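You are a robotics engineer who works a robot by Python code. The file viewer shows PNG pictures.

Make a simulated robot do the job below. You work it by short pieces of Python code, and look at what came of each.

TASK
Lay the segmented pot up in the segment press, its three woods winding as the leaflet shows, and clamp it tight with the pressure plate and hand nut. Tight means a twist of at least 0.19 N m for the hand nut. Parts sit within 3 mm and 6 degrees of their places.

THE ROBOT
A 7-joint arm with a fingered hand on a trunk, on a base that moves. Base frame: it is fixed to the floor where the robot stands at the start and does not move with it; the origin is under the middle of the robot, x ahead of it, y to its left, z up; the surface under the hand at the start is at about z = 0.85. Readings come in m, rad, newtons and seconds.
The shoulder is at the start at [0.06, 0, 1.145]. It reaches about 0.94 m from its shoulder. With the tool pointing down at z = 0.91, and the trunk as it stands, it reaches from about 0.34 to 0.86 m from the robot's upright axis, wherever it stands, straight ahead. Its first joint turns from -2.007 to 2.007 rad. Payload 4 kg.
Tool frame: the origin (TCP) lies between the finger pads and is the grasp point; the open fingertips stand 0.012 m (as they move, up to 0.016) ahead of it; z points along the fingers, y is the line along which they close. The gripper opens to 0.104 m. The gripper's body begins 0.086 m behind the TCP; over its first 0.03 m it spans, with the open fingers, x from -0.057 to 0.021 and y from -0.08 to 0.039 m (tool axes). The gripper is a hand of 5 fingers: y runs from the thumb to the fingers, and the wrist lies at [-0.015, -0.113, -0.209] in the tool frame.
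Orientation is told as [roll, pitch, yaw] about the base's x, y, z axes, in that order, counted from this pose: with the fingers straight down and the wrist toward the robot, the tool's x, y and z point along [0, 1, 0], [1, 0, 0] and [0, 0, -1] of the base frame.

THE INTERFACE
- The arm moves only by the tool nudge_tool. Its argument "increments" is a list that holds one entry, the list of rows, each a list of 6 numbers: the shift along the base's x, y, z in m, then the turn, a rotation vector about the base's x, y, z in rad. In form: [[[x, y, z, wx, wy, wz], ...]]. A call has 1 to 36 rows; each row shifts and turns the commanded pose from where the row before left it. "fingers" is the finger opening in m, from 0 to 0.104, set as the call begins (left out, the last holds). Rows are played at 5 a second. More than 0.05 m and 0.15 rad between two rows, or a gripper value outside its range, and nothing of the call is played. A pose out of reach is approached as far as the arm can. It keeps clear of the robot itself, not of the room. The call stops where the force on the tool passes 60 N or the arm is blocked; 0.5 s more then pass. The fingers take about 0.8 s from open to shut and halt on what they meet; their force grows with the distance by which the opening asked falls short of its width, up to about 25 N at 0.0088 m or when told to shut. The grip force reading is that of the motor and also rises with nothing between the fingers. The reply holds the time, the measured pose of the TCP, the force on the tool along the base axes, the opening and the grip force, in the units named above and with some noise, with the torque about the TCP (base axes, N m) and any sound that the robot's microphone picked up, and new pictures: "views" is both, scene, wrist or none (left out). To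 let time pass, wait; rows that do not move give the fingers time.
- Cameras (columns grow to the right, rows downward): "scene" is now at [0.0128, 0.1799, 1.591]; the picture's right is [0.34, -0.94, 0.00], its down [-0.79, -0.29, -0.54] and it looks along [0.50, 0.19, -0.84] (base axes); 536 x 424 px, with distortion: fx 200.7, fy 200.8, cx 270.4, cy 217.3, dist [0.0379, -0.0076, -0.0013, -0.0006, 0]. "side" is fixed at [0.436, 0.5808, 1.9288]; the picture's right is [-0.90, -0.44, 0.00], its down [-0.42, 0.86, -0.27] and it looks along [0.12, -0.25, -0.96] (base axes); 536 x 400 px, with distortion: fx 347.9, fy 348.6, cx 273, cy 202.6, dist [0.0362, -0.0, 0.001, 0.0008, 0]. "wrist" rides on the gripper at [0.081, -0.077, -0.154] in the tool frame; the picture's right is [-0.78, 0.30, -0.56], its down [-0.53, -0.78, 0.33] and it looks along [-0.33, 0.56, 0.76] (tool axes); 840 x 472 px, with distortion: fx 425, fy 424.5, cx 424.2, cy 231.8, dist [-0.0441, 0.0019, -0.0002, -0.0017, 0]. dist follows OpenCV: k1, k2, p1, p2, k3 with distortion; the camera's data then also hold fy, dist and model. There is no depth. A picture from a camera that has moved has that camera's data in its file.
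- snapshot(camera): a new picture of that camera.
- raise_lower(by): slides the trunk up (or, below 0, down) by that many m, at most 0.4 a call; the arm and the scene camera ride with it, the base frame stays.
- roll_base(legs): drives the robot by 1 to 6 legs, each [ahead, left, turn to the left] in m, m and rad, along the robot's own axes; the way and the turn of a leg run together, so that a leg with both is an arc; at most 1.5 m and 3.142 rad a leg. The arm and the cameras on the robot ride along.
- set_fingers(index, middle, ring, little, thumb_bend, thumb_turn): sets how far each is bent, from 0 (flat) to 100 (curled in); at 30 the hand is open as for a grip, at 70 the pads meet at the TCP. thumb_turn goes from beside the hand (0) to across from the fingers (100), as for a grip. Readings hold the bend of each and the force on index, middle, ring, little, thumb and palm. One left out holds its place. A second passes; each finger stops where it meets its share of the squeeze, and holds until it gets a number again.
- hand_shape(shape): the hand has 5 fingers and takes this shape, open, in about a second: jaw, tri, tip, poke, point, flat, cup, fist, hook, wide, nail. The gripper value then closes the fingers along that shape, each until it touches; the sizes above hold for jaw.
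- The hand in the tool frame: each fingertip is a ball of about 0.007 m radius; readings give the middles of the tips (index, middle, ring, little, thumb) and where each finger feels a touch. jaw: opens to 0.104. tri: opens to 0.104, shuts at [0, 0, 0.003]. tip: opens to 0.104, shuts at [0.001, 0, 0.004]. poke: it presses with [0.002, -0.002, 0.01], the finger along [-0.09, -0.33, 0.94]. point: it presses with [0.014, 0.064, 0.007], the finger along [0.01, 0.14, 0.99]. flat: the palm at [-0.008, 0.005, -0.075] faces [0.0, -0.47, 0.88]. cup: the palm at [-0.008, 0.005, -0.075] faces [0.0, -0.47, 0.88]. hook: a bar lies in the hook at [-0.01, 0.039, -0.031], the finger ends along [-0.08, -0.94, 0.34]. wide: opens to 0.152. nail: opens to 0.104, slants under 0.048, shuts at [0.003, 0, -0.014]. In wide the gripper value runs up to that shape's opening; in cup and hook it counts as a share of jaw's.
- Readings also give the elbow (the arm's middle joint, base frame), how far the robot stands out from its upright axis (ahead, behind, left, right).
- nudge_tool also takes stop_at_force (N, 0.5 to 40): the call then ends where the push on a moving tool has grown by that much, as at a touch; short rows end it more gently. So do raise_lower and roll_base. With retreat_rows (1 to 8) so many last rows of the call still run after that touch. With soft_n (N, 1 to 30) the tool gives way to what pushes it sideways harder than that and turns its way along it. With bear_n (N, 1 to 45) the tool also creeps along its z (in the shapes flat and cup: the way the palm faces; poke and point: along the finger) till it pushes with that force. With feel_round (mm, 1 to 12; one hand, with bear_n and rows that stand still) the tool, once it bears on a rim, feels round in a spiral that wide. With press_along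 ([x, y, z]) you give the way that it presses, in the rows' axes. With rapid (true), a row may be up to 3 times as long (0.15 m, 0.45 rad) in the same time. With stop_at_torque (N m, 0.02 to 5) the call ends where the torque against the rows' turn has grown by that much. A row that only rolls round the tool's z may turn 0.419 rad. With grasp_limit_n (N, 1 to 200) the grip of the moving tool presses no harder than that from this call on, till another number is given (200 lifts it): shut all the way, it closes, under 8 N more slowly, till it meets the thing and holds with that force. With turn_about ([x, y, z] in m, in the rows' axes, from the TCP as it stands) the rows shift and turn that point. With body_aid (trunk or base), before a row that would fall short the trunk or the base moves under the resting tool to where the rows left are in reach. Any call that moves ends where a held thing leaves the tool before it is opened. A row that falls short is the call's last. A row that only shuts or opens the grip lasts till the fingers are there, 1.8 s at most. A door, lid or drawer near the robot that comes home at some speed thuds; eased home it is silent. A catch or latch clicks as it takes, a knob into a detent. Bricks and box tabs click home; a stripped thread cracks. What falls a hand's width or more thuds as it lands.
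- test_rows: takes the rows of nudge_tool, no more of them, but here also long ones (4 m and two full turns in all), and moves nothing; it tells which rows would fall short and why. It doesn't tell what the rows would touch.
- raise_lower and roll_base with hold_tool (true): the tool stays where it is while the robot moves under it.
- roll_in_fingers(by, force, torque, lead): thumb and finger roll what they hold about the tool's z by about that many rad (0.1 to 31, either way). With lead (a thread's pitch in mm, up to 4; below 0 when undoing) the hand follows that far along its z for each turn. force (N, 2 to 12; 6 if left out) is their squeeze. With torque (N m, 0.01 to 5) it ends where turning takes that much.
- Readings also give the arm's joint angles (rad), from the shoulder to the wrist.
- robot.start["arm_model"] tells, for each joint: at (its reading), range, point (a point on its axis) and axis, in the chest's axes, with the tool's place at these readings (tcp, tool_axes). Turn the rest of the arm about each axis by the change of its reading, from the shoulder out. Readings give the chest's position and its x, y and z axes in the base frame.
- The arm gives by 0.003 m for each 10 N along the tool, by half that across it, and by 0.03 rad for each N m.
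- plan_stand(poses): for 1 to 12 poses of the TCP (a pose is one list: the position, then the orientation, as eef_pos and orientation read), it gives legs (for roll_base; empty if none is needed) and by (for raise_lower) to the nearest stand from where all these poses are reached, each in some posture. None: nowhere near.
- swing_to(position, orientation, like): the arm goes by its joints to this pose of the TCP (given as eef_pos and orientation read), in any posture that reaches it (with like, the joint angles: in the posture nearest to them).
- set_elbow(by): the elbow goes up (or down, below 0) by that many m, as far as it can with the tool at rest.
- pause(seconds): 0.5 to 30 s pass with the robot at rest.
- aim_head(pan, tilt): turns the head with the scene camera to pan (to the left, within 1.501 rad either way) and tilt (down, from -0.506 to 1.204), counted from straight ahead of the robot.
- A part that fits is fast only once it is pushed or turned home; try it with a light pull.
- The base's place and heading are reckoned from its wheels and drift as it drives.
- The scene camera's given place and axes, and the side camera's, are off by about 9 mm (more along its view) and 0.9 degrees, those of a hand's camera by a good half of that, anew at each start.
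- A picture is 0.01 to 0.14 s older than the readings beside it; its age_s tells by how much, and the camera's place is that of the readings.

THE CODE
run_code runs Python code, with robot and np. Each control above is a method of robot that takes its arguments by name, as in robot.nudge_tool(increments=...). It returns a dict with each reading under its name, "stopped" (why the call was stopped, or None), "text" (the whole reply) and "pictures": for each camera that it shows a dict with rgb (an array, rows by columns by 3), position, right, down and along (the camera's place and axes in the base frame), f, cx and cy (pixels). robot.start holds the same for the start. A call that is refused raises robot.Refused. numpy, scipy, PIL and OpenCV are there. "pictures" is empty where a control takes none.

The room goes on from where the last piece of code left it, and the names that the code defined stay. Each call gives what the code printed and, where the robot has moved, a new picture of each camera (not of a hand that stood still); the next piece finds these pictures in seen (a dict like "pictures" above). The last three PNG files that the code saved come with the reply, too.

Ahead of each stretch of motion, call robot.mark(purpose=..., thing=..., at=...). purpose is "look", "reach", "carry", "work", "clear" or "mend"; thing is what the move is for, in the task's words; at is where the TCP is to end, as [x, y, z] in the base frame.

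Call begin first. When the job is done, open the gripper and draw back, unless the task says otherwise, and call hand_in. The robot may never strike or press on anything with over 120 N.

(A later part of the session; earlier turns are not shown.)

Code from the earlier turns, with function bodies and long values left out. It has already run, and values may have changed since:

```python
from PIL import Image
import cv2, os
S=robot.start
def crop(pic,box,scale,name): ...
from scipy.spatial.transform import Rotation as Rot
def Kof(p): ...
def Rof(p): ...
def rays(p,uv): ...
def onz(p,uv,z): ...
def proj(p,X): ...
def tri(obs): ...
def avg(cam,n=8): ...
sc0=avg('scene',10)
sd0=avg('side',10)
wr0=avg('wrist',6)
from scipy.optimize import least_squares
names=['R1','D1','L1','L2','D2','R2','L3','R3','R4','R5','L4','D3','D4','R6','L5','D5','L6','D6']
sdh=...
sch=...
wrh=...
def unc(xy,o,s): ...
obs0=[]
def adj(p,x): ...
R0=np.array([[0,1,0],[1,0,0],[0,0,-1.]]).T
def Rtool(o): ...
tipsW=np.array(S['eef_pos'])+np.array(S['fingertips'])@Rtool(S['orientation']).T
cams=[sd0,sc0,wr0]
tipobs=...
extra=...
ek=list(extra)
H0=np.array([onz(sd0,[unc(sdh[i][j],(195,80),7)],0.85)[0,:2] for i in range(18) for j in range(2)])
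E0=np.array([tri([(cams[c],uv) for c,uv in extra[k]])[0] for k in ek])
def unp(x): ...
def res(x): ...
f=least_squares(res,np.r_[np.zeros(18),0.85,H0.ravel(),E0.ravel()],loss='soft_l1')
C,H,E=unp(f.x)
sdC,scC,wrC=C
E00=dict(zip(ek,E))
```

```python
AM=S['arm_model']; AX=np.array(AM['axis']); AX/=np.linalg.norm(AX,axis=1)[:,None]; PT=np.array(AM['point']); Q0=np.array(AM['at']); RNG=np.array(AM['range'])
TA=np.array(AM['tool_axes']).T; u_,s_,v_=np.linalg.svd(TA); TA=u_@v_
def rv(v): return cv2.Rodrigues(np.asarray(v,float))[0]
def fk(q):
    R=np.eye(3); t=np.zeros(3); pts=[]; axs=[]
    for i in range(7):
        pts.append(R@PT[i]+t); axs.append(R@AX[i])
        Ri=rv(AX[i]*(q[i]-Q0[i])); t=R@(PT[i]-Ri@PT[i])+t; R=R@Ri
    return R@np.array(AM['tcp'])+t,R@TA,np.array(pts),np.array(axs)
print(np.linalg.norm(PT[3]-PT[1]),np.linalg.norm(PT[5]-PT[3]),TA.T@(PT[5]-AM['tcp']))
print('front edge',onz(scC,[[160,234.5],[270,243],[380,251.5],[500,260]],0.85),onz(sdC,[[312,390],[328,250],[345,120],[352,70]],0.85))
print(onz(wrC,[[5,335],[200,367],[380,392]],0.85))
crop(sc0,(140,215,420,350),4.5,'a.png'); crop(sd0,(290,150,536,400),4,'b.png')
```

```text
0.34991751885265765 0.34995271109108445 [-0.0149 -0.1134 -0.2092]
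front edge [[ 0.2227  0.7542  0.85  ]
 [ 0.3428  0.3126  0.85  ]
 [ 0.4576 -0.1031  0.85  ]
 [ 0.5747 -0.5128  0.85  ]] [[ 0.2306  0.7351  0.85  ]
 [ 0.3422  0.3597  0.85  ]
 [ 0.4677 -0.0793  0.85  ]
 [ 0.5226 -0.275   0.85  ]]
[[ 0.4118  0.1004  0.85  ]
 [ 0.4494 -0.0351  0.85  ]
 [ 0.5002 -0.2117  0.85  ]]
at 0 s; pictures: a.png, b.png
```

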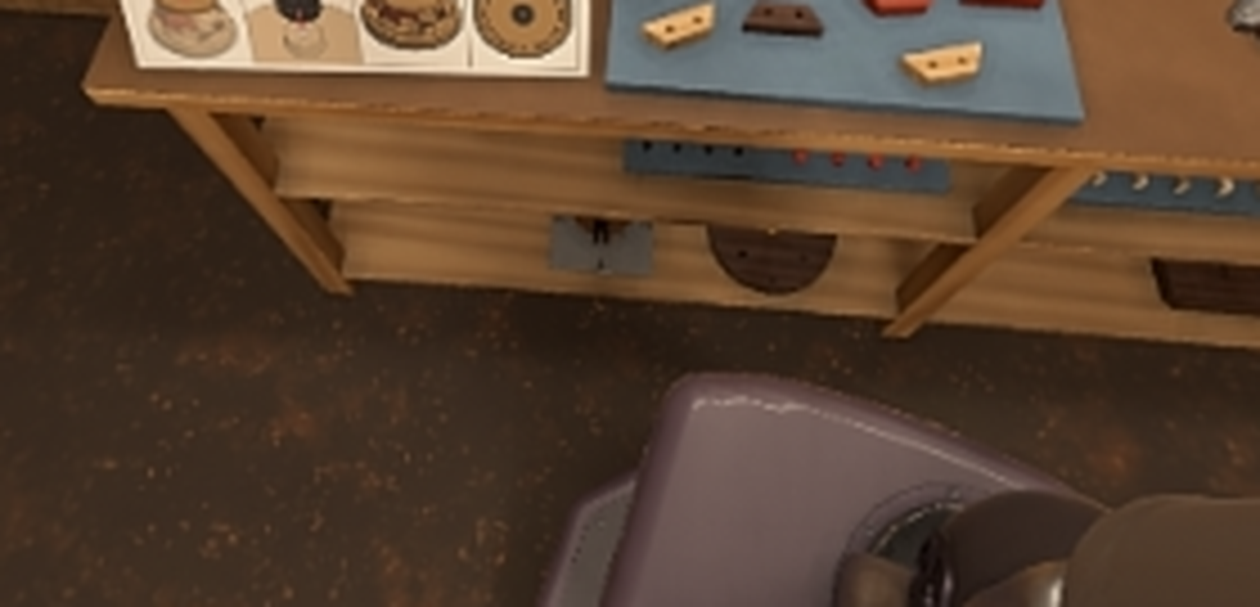

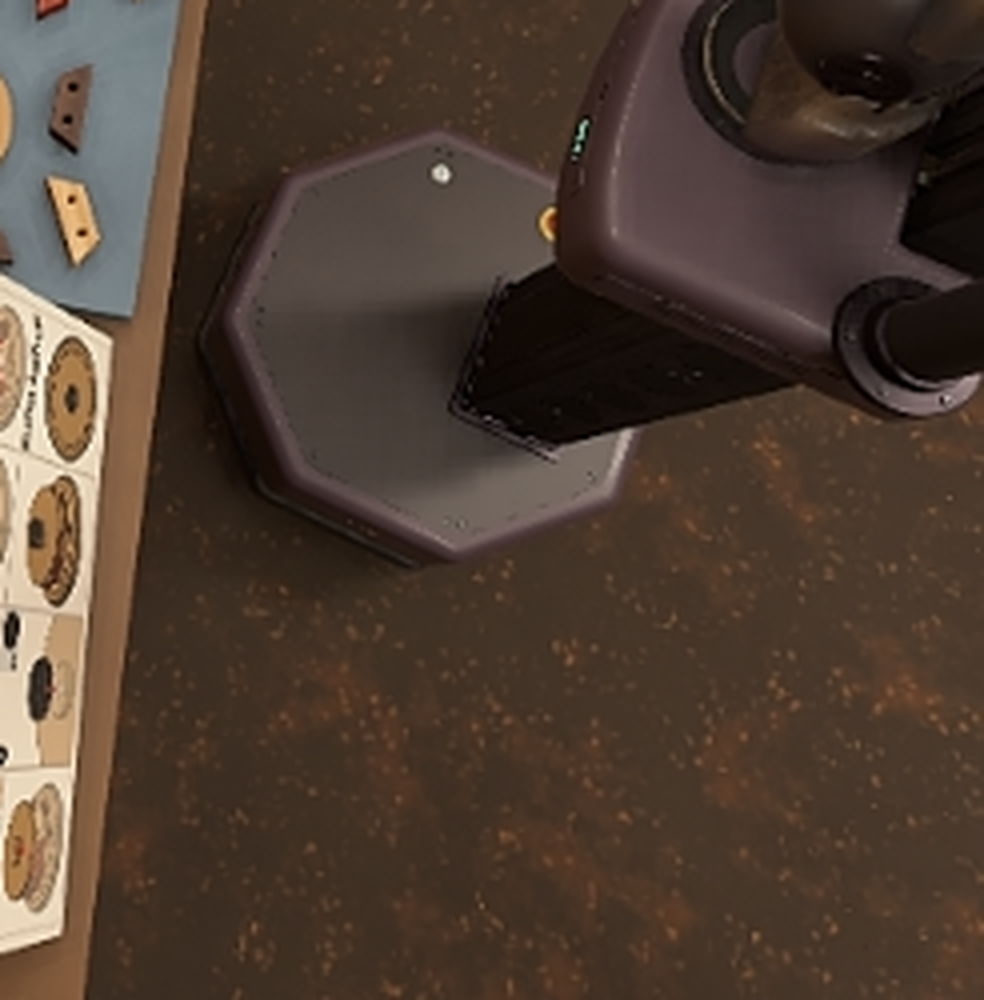

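```python
TH=np.radians(15.5); U=np.array([np.cos(TH),np.sin(TH),0]); V=np.array([-np.sin(TH),np.cos(TH),0]); Z=np.array([0,0,1.])
def uv_(X): X=np.asarray(X); return np.stack([X@U,X@V,X@Z],-1)
def xy_(u,v,z): return u*U+v*V+z*Z
print('legs',uv_(onz(scC,[[216,280],[339,290]],0)))
for z in (0.1,0.15,0.2): print('shelf',z,uv_(onz(scC,[[218,276],[280,280],[337,284.5]],z)))
print('base',uv_(onz(sdC,[[340,235],[362,195]],0.25)))
LBR=E00['leafBR'].copy(); LBL=E00['leafBL'].copy(); LTR=E00['leafTR'].copy()
print(uv_(np.array([LBR,LBL,LTR,E00['rod']])))
def dleaf(P):
    P=np.atleast_2d(P); a=LBL-LBR; la=np.linalg.norm(a); a=a/la; b=LTR-LBR; b=b-a*(a@b); lb=np.linalg.norm(b); b=b/lb
    d=P-LBR; s=np.clip(d@a,0,la); t=np.clip(d@b,0,lb)
    return np.linalg.norm(d-s[:,None]*a-t[:,None]*b,axis=1)
WT=np.array([-0.015,-0.1134,-0.2092]); CAMT=np.array([0.081,-0.077,-0.154])
def Rz(a): return rv([0,0,a])
def Rhand(alpha,roll=0.,pitch=0.):
    # alpha: direction (deg, base frame) from TCP to the wrist; roll>0 leans the hand's top to tool +x
    return Rz(np.radians(alpha-180))@R0@rv([0,-np.radians(roll),0])@rv([np.radians(pitch),0,0])
def evalpose(sh,p,R,sw=0.):
    w=p+R@WT; d=w-sh; L=np.linalg.norm(d)
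    if L>0.697: return -1,L,0
    n=d/L; up=Z-n*n[2]; up/=np.linalg.norm(up); side=np.cross(n,up)
    e=sh+d/2+np.sqrt(0.35**2-L*L/4)*(up*np.cos(sw)+side*np.sin(sw))
    t=np.linspace(0,1,15)[:,None]
    c=min(dleaf(e+(w-e)*t).min()-0.04,dleaf(w+(p+R@[-0.015,0,-0.06]-w)*t).min()-0.04,dleaf(p+R@CAMT).min()-0.03)
    j6=np.degrees(np.arccos(((w-e)/0.35)@(R@[0,0.602,0.798])))
    return c,L,j6
PC=np.r_[E00['rod'][:2],0]
for su,sv,sz in [(0.19,0.15,1.28),(0.19,0.25,1.28),(0.19,0.25,1.22),(0.19,0.32,1.28)]:
    sh=xy_(su,sv,sz); print('shoulder',su,sv,sz)
    for typ in ('TO','TI'):
        for roll in (0,25):
            out=[]
            for th in range(0,360,30):
                a=np.radians(th)+TH; p=PC+0.053*np.array([np.cos(a),np.sin(a),0])+Z*0.90
                c,L,j6=evalpose(sh,p,Rhand(np.degrees(a)+(0 if typ=='TO' else 180),roll))
                out.append('%3d:%4d/%3d/%3d'%(th,max(c*1000,-99),L*1000,j6))
            print(typ,roll,' '.join(out))
```

```text
legs [[ 0.4674  0.6479  0.    ]
 [ 0.4722 -0.3016  0.    ]]
shelf 0.1 [[ 0.4718  0.6101  0.1   ]
 [ 0.4799  0.1496  0.1   ]
 [ 0.4836 -0.2616  0.1   ]]
shelf 0.15 [[ 0.458   0.5954  0.15  ]
 [ 0.4658  0.1503  0.15  ]
 [ 0.4694 -0.2471  0.15  ]]
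shelf 0.2 [[ 0.4442  0.5806  0.2   ]
 [ 0.4518  0.151   0.2   ]
 [ 0.4552 -0.2326  0.2   ]]
base [[ 0.297   0.0682  0.25  ]
 [ 0.2136 -0.1549  0.25  ]]
[[0.4644 0.2152 0.8542]
 [0.4406 0.6335 0.8514]
 [0.614  0.2217 1.1125]
 [0.7765 0.4277 0.9782]]
shoulder 0.19 0.15 1.28
TO 0   0: -99/825/  0  30: -99/831/  0  60: -99/802/  0  90: -99/743/  0 120:  13/664/ 69 150: -17/582/ 40 180: -32/524/ 18 210: -11/514/ 10 240:  29/558/ 26 270:  73/635/ 53 300: -99/717/  0 330: -99/785/  0
TO 25   0: -99/801/  0  30: -99/843/  0  60: -99/849/  0  90: -99/817/  0 120: -99/753/  0 150:  -1/667/ 73 180: -34/578/ 43 210: -39/514/ 24 240: -27/505/ 19 270:  27/555/ 31 300:  66/639/ 56 330: -99/728/  0
TI 0   0:  42/612/ 18  30:  50/614/  9  60:  61/633/ 28  90:  64/661/ 52 120:  43/692/ 77 150: -99/717/  0 180: -99/730/  0 210: -99/728/  0 240: -99/712/  0 270:  36/685/ 85 300:  43/654/ 62 330:  41/627/ 40
TI 25   0:  24/659/ 47  30:  16/614/ 21  60:  15/586/  5  90:  27/585/ 25 120:  48/611/ 47 150:  59/654/ 72 180: -99/702/  0 210: -99/741/  0 240: -99/764/  0 270: -99/765/  0 300: -99/744/  0 330: -99/706/  0
shoulder 0.19 0.25 1.28
TO 0   0: -99/795/  0  30: -99/791/  0  60: -99/754/  0  90:  37/688/ 87 120:  25/606/ 56 150: -14/528/ 32 180: -32/481/ 17 210:  -9/488/ 16 240:  29/544/ 32 270:  73/625/ 56 300: -99/704/  0 330: -99/765/  0
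TO 25   0: -99/781/  0  30: -99/813/  0  60: -99/808/  0  90: -99/767/  0 120:  12/696/ 94 150:  11/608/ 59 180: -32/523/ 36 210: -39/472/ 26 240: -26/480/ 25 270:  29/543/ 36 300:  70/632/ 61 330: -99/717/  0
TI 0   0:  48/576/ 10  30:  57/583/ 10  60:  70/605/ 31  90:  78/636/ 52 120:  75/665/ 73 150:  59/687/ 92 180:  40/696/105 210:  51/690/102 240:  63/670/ 89 270:  64/642/ 71 300:  56/611/ 51 330:  48/586/ 30
TI 25   0:  39/611/ 37  30:  24/570/ 16  60:  19/549/ 13  90:  32/556/ 30 120:  54/588/ 51 150:  70/634/ 73 180:  59/680/ 96 210: -99/715/  0 240: -99/731/  0 270: -99/726/  0 300: -99/700/  0 330:  49/659/ 61
shoulder 0.19 0.25 1.22
TO 0   0: -99/785/  0  30: -99/781/  0  60: -99/742/  0  90:  36/676/ 87 120:  22/592/ 58 150: -16/512/ 33 180: -32/463/ 14 210: -11/470/ 13 240:  29/528/ 33 270:  72/611/ 58 300:  35/692/ 91 330: -99/754/  0
TO 25   0: -99/769/  0  30: -99/802/  0  60: -99/797/  0  90: -99/755/  0 120:  19/683/ 92 150:   8/593/ 61 180: -33/505/ 37 210: -39/452/ 22 240: -28/461/ 21 270:  24/526/ 37 300:  63/617/ 63 330: -99/704/  0
TI 0   0:  43/561/ 12  30:  52/569/ 12  60:  64/591/ 33  90:  71/622/ 54 120:  69/653/ 75 150:  57/675/ 93 180:  46/684/104 210:  50/677/102 240:  58/658/ 90 270:  58/628/ 73 300:  50/597/ 53 330:  43/572/ 32
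TI 25   0:  34/596/ 38  30:  19/554/ 15  60:  15/532/ 11  90:  27/539/ 31 120:  48/572/ 53 150:  64/619/ 75 180:  56/666/ 97 210: -99/702/  0 240: -99/718/  0 270: -99/713/  0 300:  28/687/ 89 330:  44/645/ 62
shoulder 0.19 0.32 1.28
TO 0   0: -99/781/  0  30: -99/770/  0  60: -99/726/  0  90:  62/656/ 75 120:  29/573/ 49 150: -13/499/ 28 180: -32/462/ 18 210:  -9/481/ 19 240:  29/545/ 36 270:  73/628/ 60 300: -99/704/  0 330: -99/758/  0
TO 25   0: -99/775/  0  30: -99/799/  0  60: -99/786/  0  90: -99/739/  0 120:  48/663/ 80 150:  15/573/ 53 180: -31/493/ 34 210: -39/453/ 27 240: -26/475/ 28 270:  29/546/ 40 300:  69/636/ 65 330: -99/718/  0
TI 0   0:  51/560/  6  30:  59/571/ 14  60:  72/596/ 34  90:  78/627/ 55 120:  83/655/ 74 150:  75/674/ 90 180:  70/680/ 98 210:  74/671/ 94 240:  78/649/ 81 270:  72/619/ 64 300:  62/589/ 45 330:  51/567/ 25
TI 25   0:  45/586/ 31  30:  26/548/ 14  60:  20/532/ 18  90:  34/545/ 34 120:  56/582/ 54 150:  73/629/ 75 180:  67/673/ 96 210: -99/704/  0 240: -99/716/  0 270: -99/706/  0 300:  58/677/ 78 330:  62/633/ 54
at 0 s; pictures: none, as the robot has not moved
```

```python
Rt0=Rtool(S['orientation']); p0=np.array(S['eef_pos'])
RCT=Rt0.T@Rof(wrC); PCT=Rt0.T@(wrC['position']-p0)   # hand camera in the tool frame (first estimate)
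print(PCT)
def camat(p,R):
    q={k:wr0[k] for k in ('f','fy','cx','cy','dist')}; q['position']=p+R@PCT; q['right'],q['down'],q['along']=(R@RCT).T; return q
a=LBL-LBR; b=LTR-LBR
pan=lambda s,t: LBR+a*s+b*t
pts=np.array([pan(0.87,0.65),pan(0.62,0.65),pan(0.38,0.65),pan(0.13,0.65),pan(0.87,0.22),pan(0.62,0.22),pan(0.38,0.22),pan(0.13,0.22)])
for bu,bv,dz in [(-0.06,0.33,0),(-0.10,0.33,0),(-0.10,0.40,0),(-0.10,0.33,0.1),(-0.08,0.40,0.1),(-0.05,0.36,0.1)]:
    c=camat(xy_(bu,bv,dz)+Rz(TH)@p0,Rz(TH)@Rt0); print(bu,bv,dz,np.round(proj(c,pts)).astype(int).tolist())
print(uv_(onz(sdC,[[535,250],[535,320],[535,399],[400,399]],0)))
```

```text
[ 0.076  -0.0755 -0.1509]
-0.06 0.33 0 [[-58, -117], [116, -6], [257, 85], [378, 163], [-90, 64], [62, 144], [188, 210], [299, 267]]
-0.1 0.33 0 [[-2, -139], [156, -33], [284, 55], [395, 131], [-41, 34], [98, 112], [214, 176], [317, 233]]
-0.1 0.4 0 [[102, -64], [244, 33], [358, 111], [456, 178], [50, 90], [178, 161], [283, 218], [375, 269]]
-0.1 0.33 0.1 [[21, -20], [147, 57], [252, 122], [346, 179], [-12, 106], [102, 165], [198, 215], [286, 260]]
-0.08 0.4 0.1 [[86, 48], [207, 120], [306, 178], [393, 230], [47, 164], [156, 218], [247, 264], [330, 304]]
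-0.05 0.36 0.1 [[8, 37], [142, 114], [253, 177], [351, 233], [-23, 162], [96, 220], [197, 268], [289, 310]]
[[-0.796  -0.1     0.    ]
 [-0.7834  0.2691  0.    ]
 [-0.7669  0.638  -0.    ]
 [-0.131   0.766  -0.    ]]
at 0 s; pictures: none, as the robot has not moved
```

```python
LOG=[]
def st(r,full=False):
    global last
    last=r; LOG.append({k:v for k,v in r.items() if k not in('pictures','text')})
    print('t',r['t'],'stop',r['stopped'],'pos',r['eef_pos'],'ori',np.round(np.degrees(r['orientation']),1),'F',r['contact_force'],'T',r['torque'],'w',r['gripper_width'],'gf',r['gripper_force'])
    if full: print(r['text'])
    return r
def leg(cur,tgt):
    th=tgt[2]-cur[2]; d=Rz(-cur[2]-th/2)@np.array([tgt[0]-cur[0],tgt[1]-cur[1],0]); s=np.sinc(th/2/np.pi)
    return [float(d[0]/s),float(d[1]/s),float(th)]
B=xy_(-0.08,0.38,0); at=B+Rz(TH)@p0+Z*0.1
robot.mark(purpose='look',thing='leaflet',at=[float(x) for x in at])
r=st(robot.raise_lower(by=0.10))
r=st(robot.roll_base(legs=[leg(r['robot x, y, heading'],[B[0],B[1],TH])]),True)
wr1=avg('wrist',8); sd1=avg('side',6); sc1=avg('scene',6)
crop(wr1,(0,0,440,360),3,'a.png')
```

```text
t 1.7 stop None pos [0.475, -0.0734, 1.234] ori [-0.1  0.1  0. ] F [0.0, 0.2, 0.9] T [-0.01, 0.01, 0.02] w 0.1037 gf 0.1
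t 4.5 stop None pos [0.3053, 0.3956, 1.2358] ori [-0.1  0.2 15. ] F [0.3, -0.1, 0.4] T [0.01, -0.01, 0.05] w 0.1037 gf 0.1
t: 4.5
eef_pos: [0.3053, 0.3956, 1.2358]
orientation: [-0.001, 0.003, 0.262]
contact_force: [0.3, -0.1, 0.4]
torque: [0.01, -0.01, 0.05]
gripper_width: 0.1037
gripper_force: 0.1
shape: jaw
bend: [30.0, 30.0, 30.0, 30.0, 30.0, 97.0]
finger forces: [0.0, 0.0, 0.0, 0.0, 0.0, 0.1]
fingertips: [[0.005, 0.0585, 0.0023], [-0.0112, 0.0593, 0.0037], [-0.0284, 0.059, -0.0009], [-0.0427, 0.0563, -0.0194], [-0.0002, -0.0588, 0.0025]]
joint angles: [-0.017, -0.012, -0.302, 2.018, 0.332, 0.534, -0.522]
elbow: [-0.1184, 0.3604, 1.5953]
trunk travel left (down, up): [-0.823, 0.167]
robot x, y, heading: [-0.174, 0.3399, 0.26]
stands out: [0.551, 0.276, 0.276, 0.276]
chest position: [-0.1707, 0.3452, 1.2425]
chest axes: [[0.9659, 0.2588, -0.0006], [-0.2588, 0.9659, -0.0007], [0.0005, 0.0008, 1.0]]
head pan, tilt: [0.353, 1.002]
at 5 s; pictures: scene, wrist, side, a.png
```

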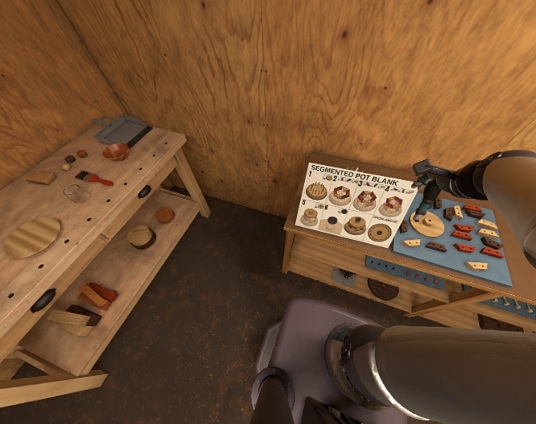

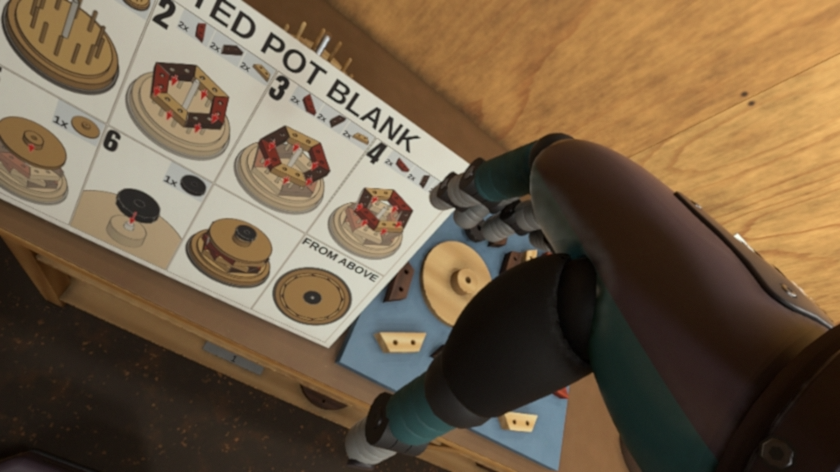

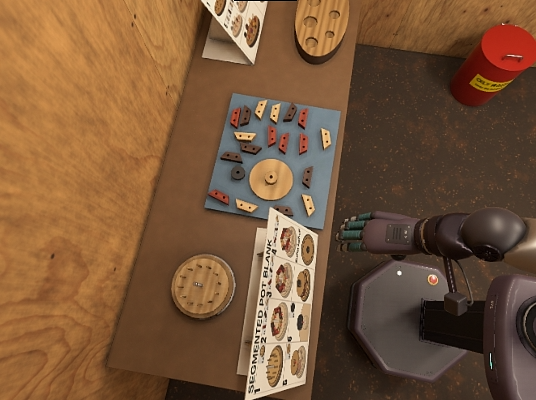

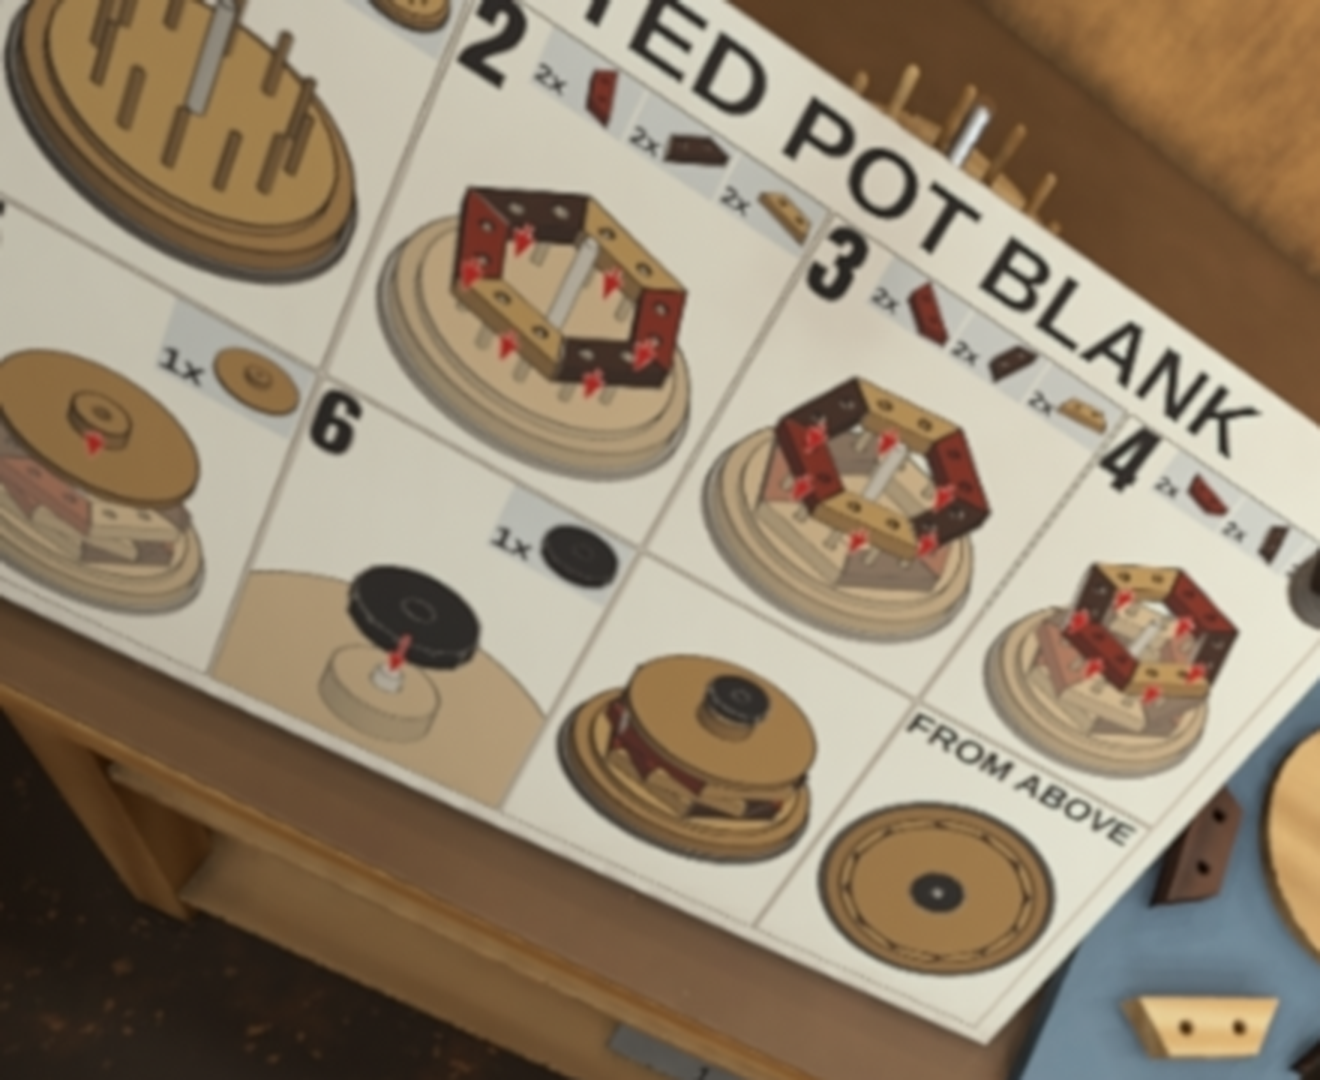

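```python
def Rmeas(r): return Rtool(r['orientation'])
def warp(p,o,a,b,W,Hh):
    s,t=np.meshgrid(np.linspace(0,1,W),np.linspace(0,1,Hh))
    X=o+s[...,None]*a+t[...,None]*b; uv=proj(p,X.reshape(-1,3)).reshape(Hh,W,2).astype(np.float32)
    return np.clip(cv2.remap(np.asarray(p['rgb'],np.float32),uv[...,0],uv[...,1],cv2.INTER_CUBIC),0,255).astype(np.uint8)
r1=last; c1=camat(np.array(r1['eef_pos']),Rmeas(r1)); c1['rgb']=wr1['rgb']
# leaflet plane from its lower right corner
print(proj(c1,[LBR,LTR]))
a=LBL-LBR; b=LTR-LBR
im=warp(c1,LBR+1.05*a+1.05*b,-1.15*a,-1.15*b,1800,1270); Image.fromarray(im).save('a.png')
g=im.astype(np.float32); g=g+1.2*(g-cv2.GaussianBlur(g,(0,0),4)); g=np.clip(g,0,255).astype(np.uint8)
Image.fromarray(g[200:720,100:1000]).resize((1800,1040),Image.LANCZOS).save('b.png')
Image.fromarray(g[200:720,850:1750]).resize((1800,1040),Image.LANCZOS).save('c.png')
```

```text
[[320.85   345.6382]
 [476.1566 173.0584]]
at 5 s; pictures: a.png, b.png, c.png
```

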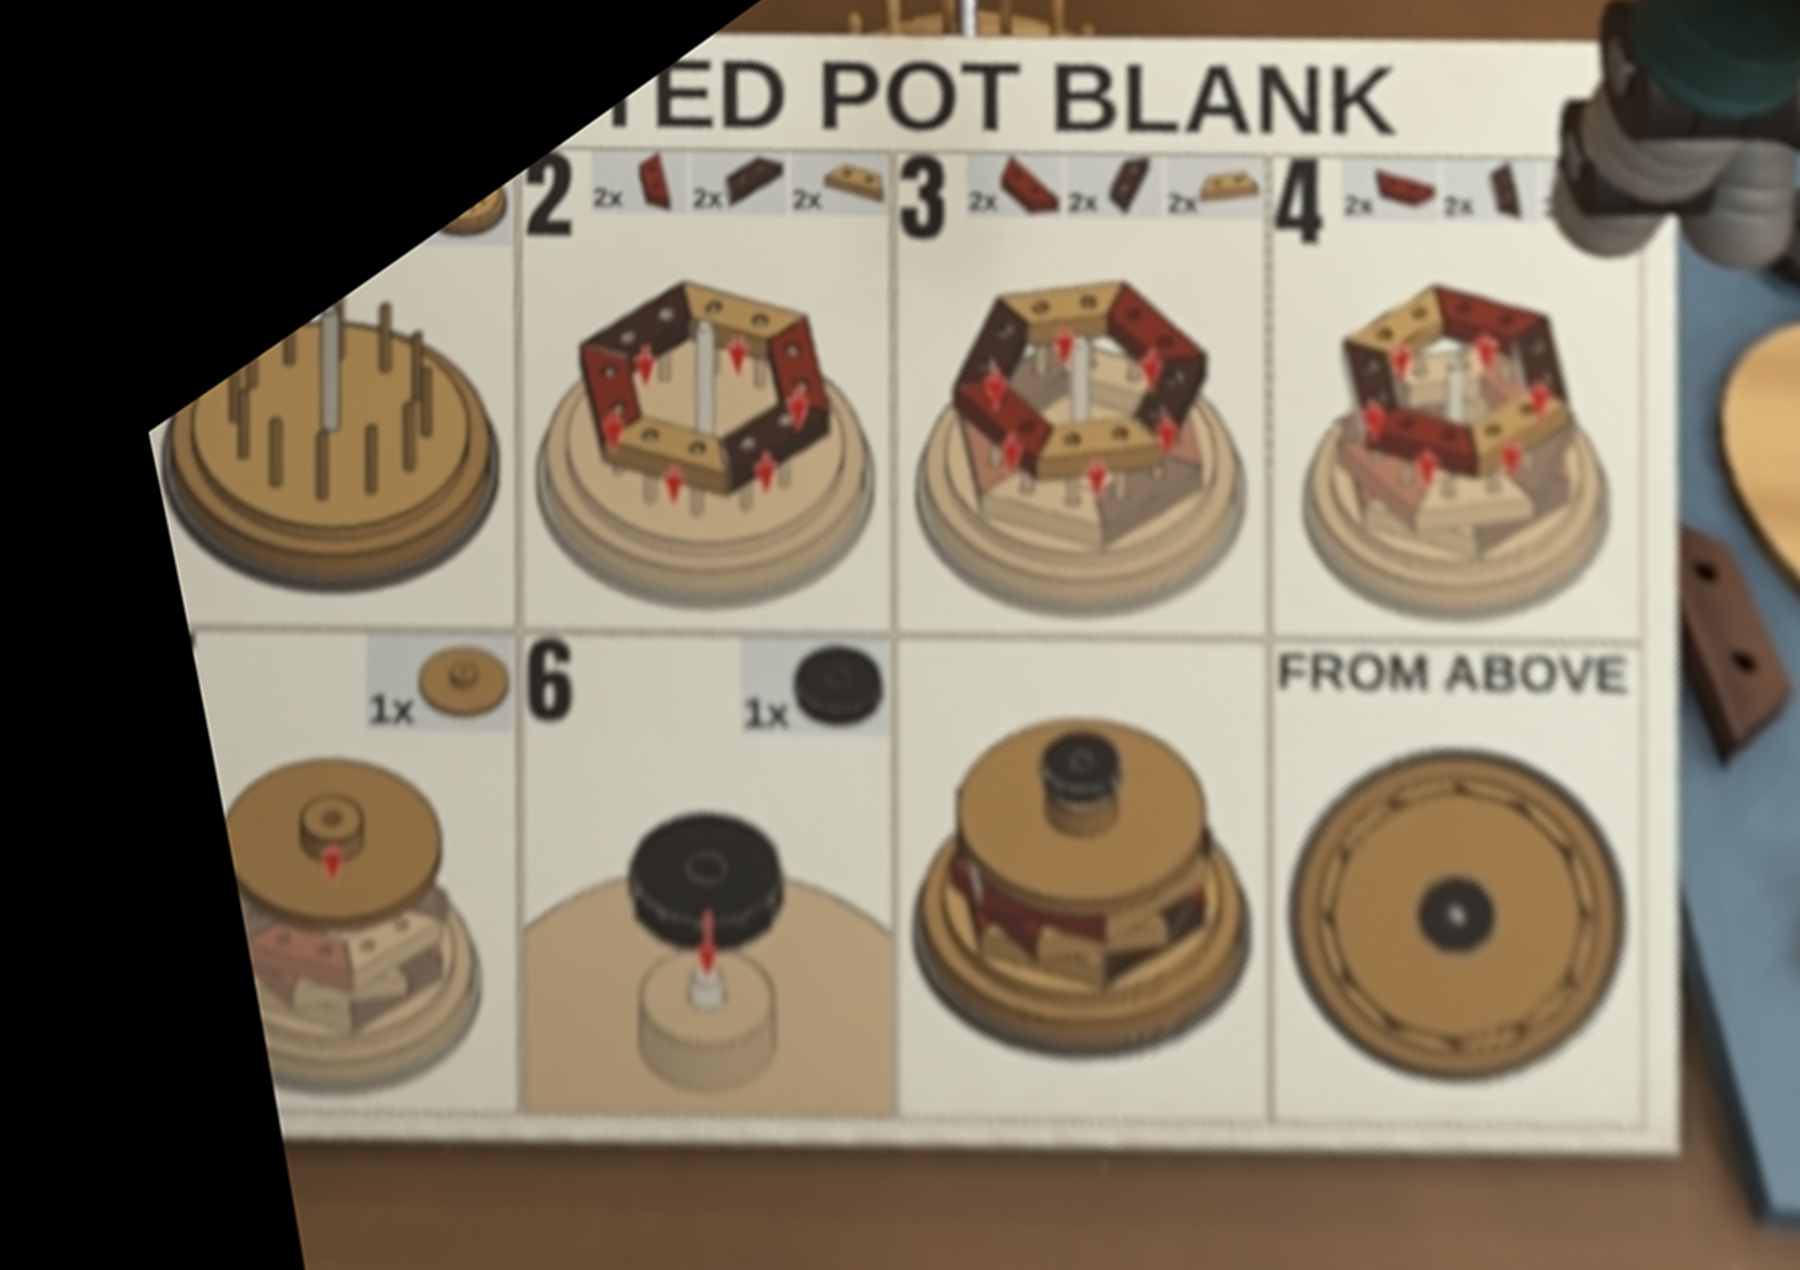

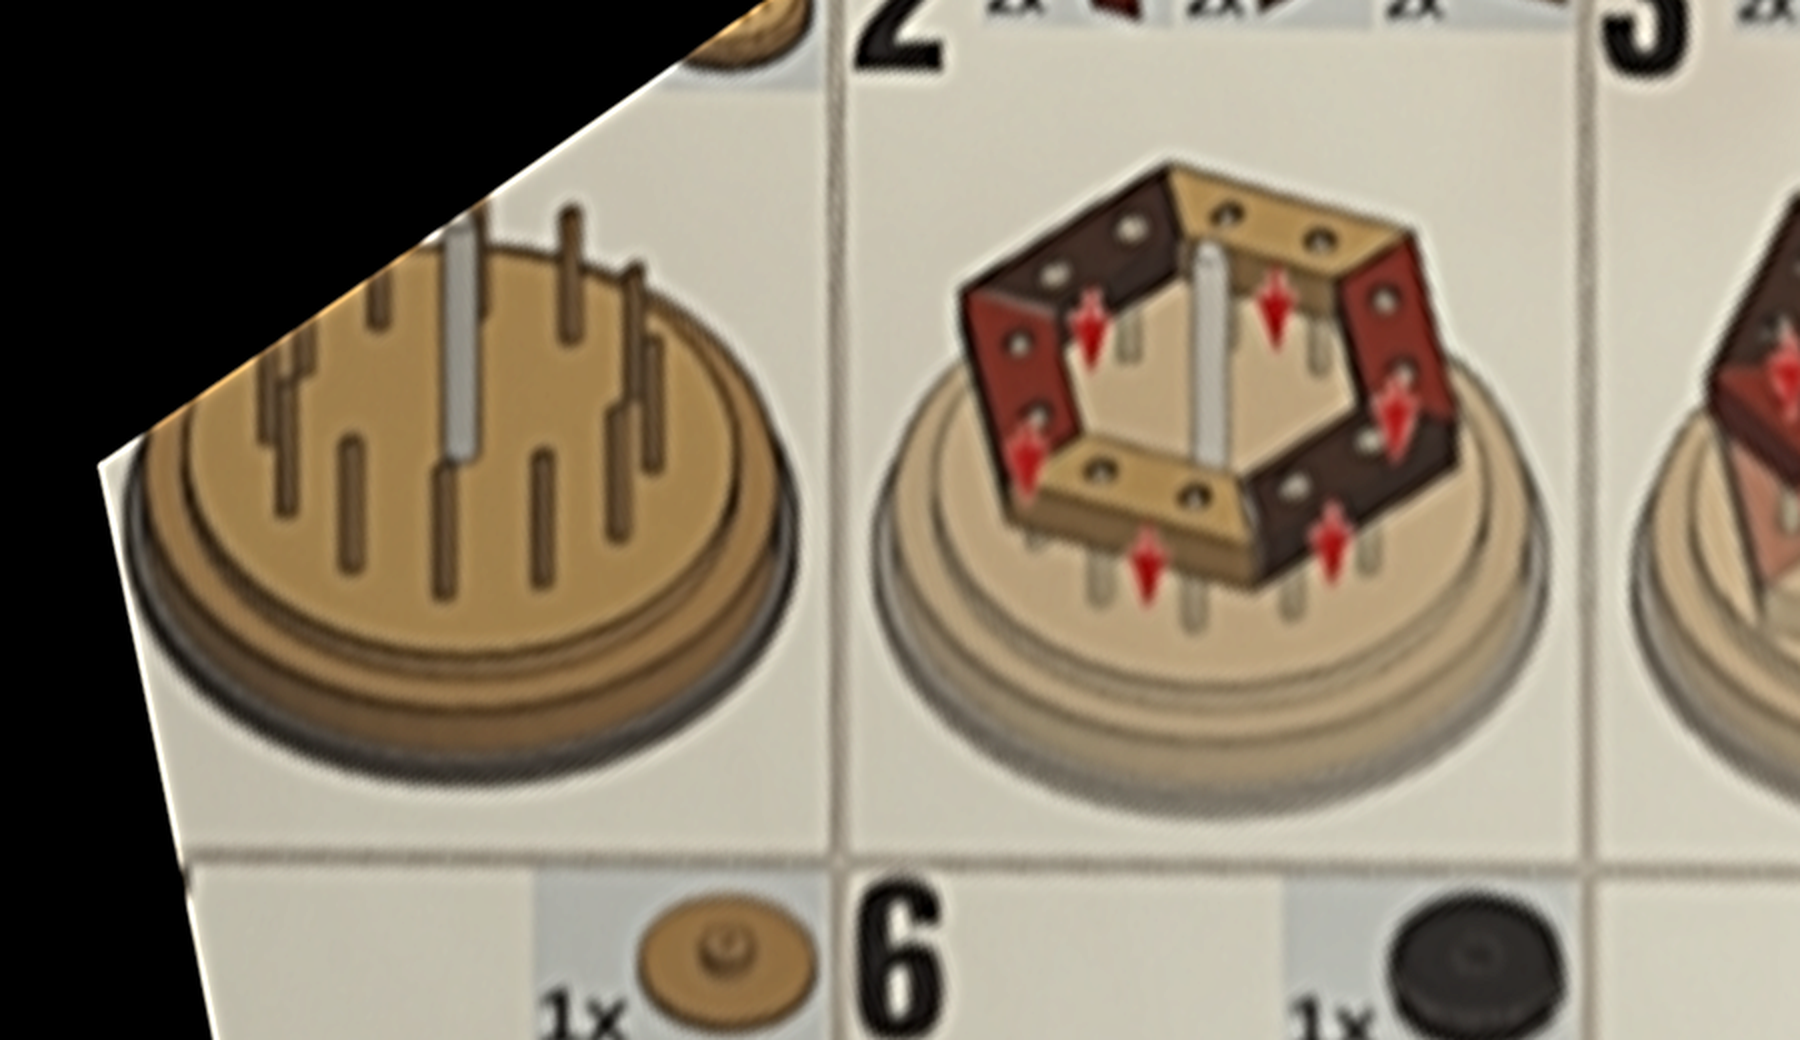

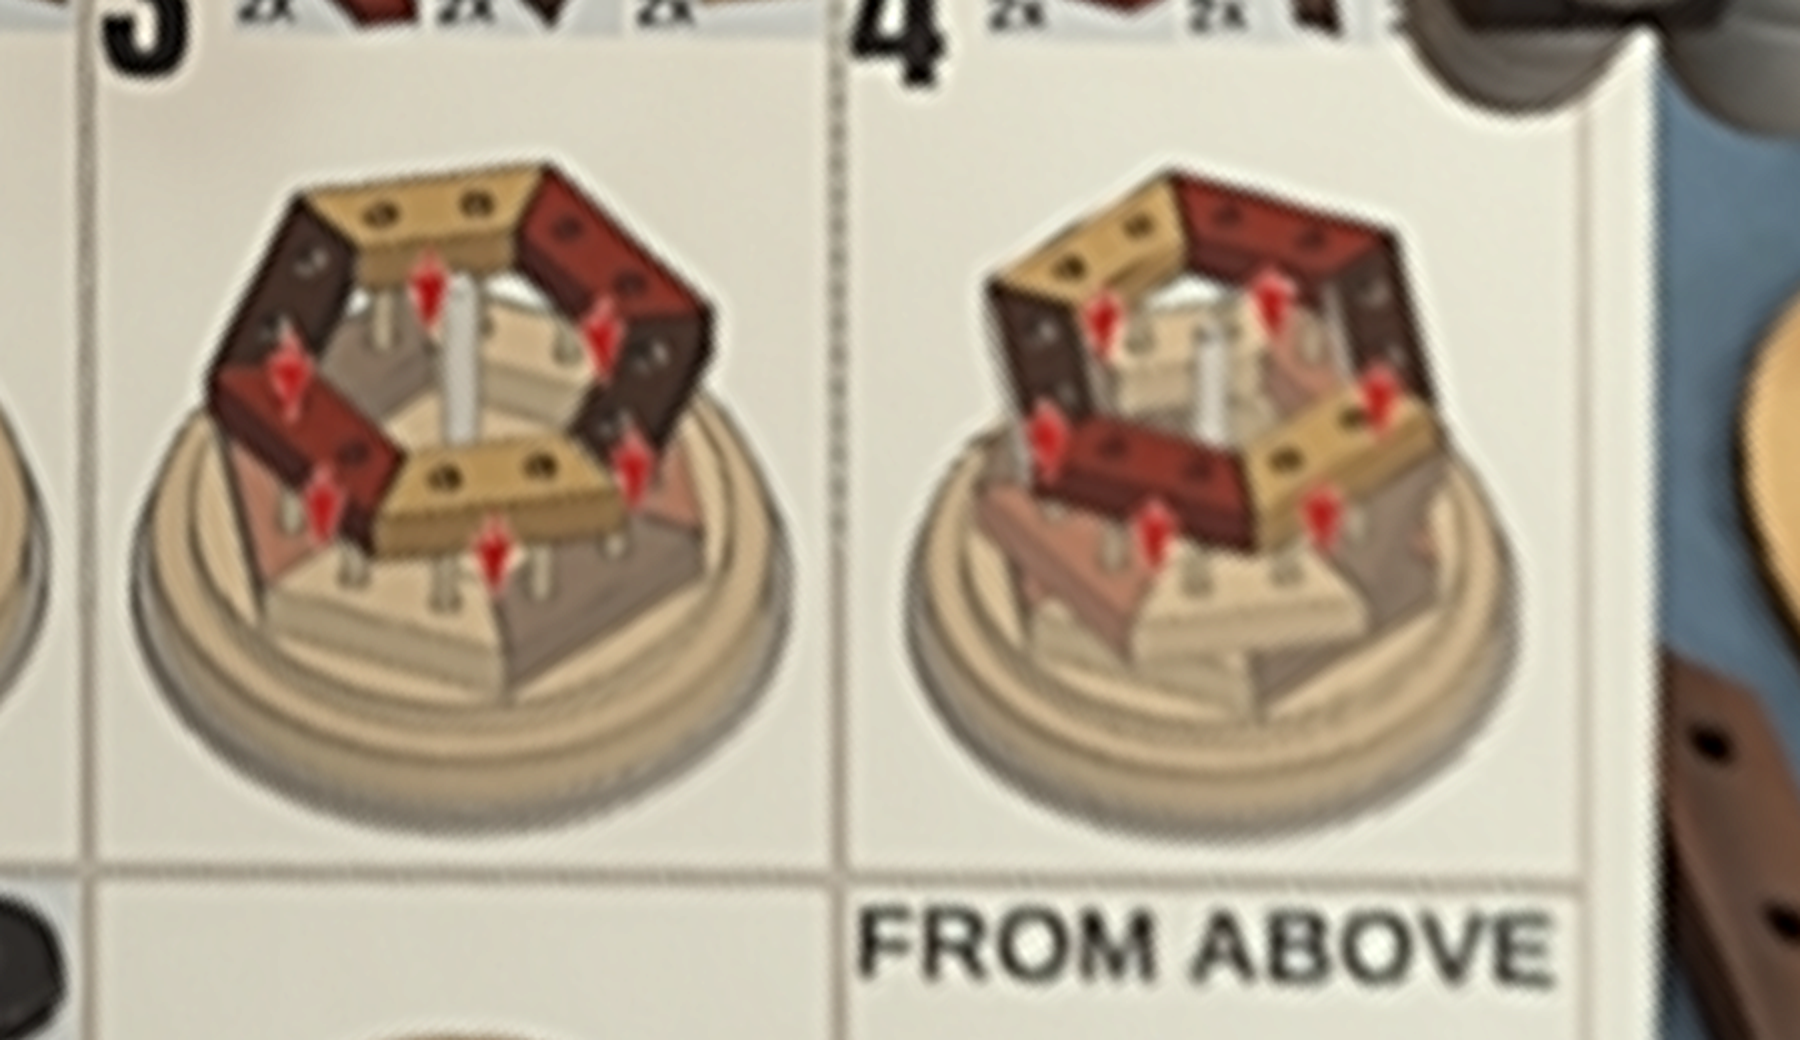

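```python
wr1b=avg('wrist',24); c1['rgb']=(wr1['rgb']*8+wr1b['rgb']*24)/32
im=warp(c1,LBR+1.05*a+1.05*b-1.15*a*(1270/1800)-1.15*b*(730/1270),-1.15*a*(370/1800),-1.15*b*(370/1270),1300,1300)
g=im.astype(np.float32); g=g+1.5*(g-cv2.GaussianBlur(g,(0,0),12)); Image.fromarray(np.clip(g*1.2,0,255).astype(np.uint8)).save('a.png')
im=warp(c1,LBR+1.05*a+1.05*b-1.15*a*(890/1800)-1.15*b*(700/1270),-1.15*a*(380/1800),-1.15*b*(380/1270),1300,1300)
g=im.astype(np.float32); g=g+1.0*(g-cv2.GaussianBlur(g,(0,0),12)); Image.fromarray(np.clip(g*1.2,0,255).astype(np.uint8)).save('b.png')
crop(sd1,(330,190,536,330),6,'c.png')
```

```text
at 5 s; pictures: a.png, b.png, c.png
```

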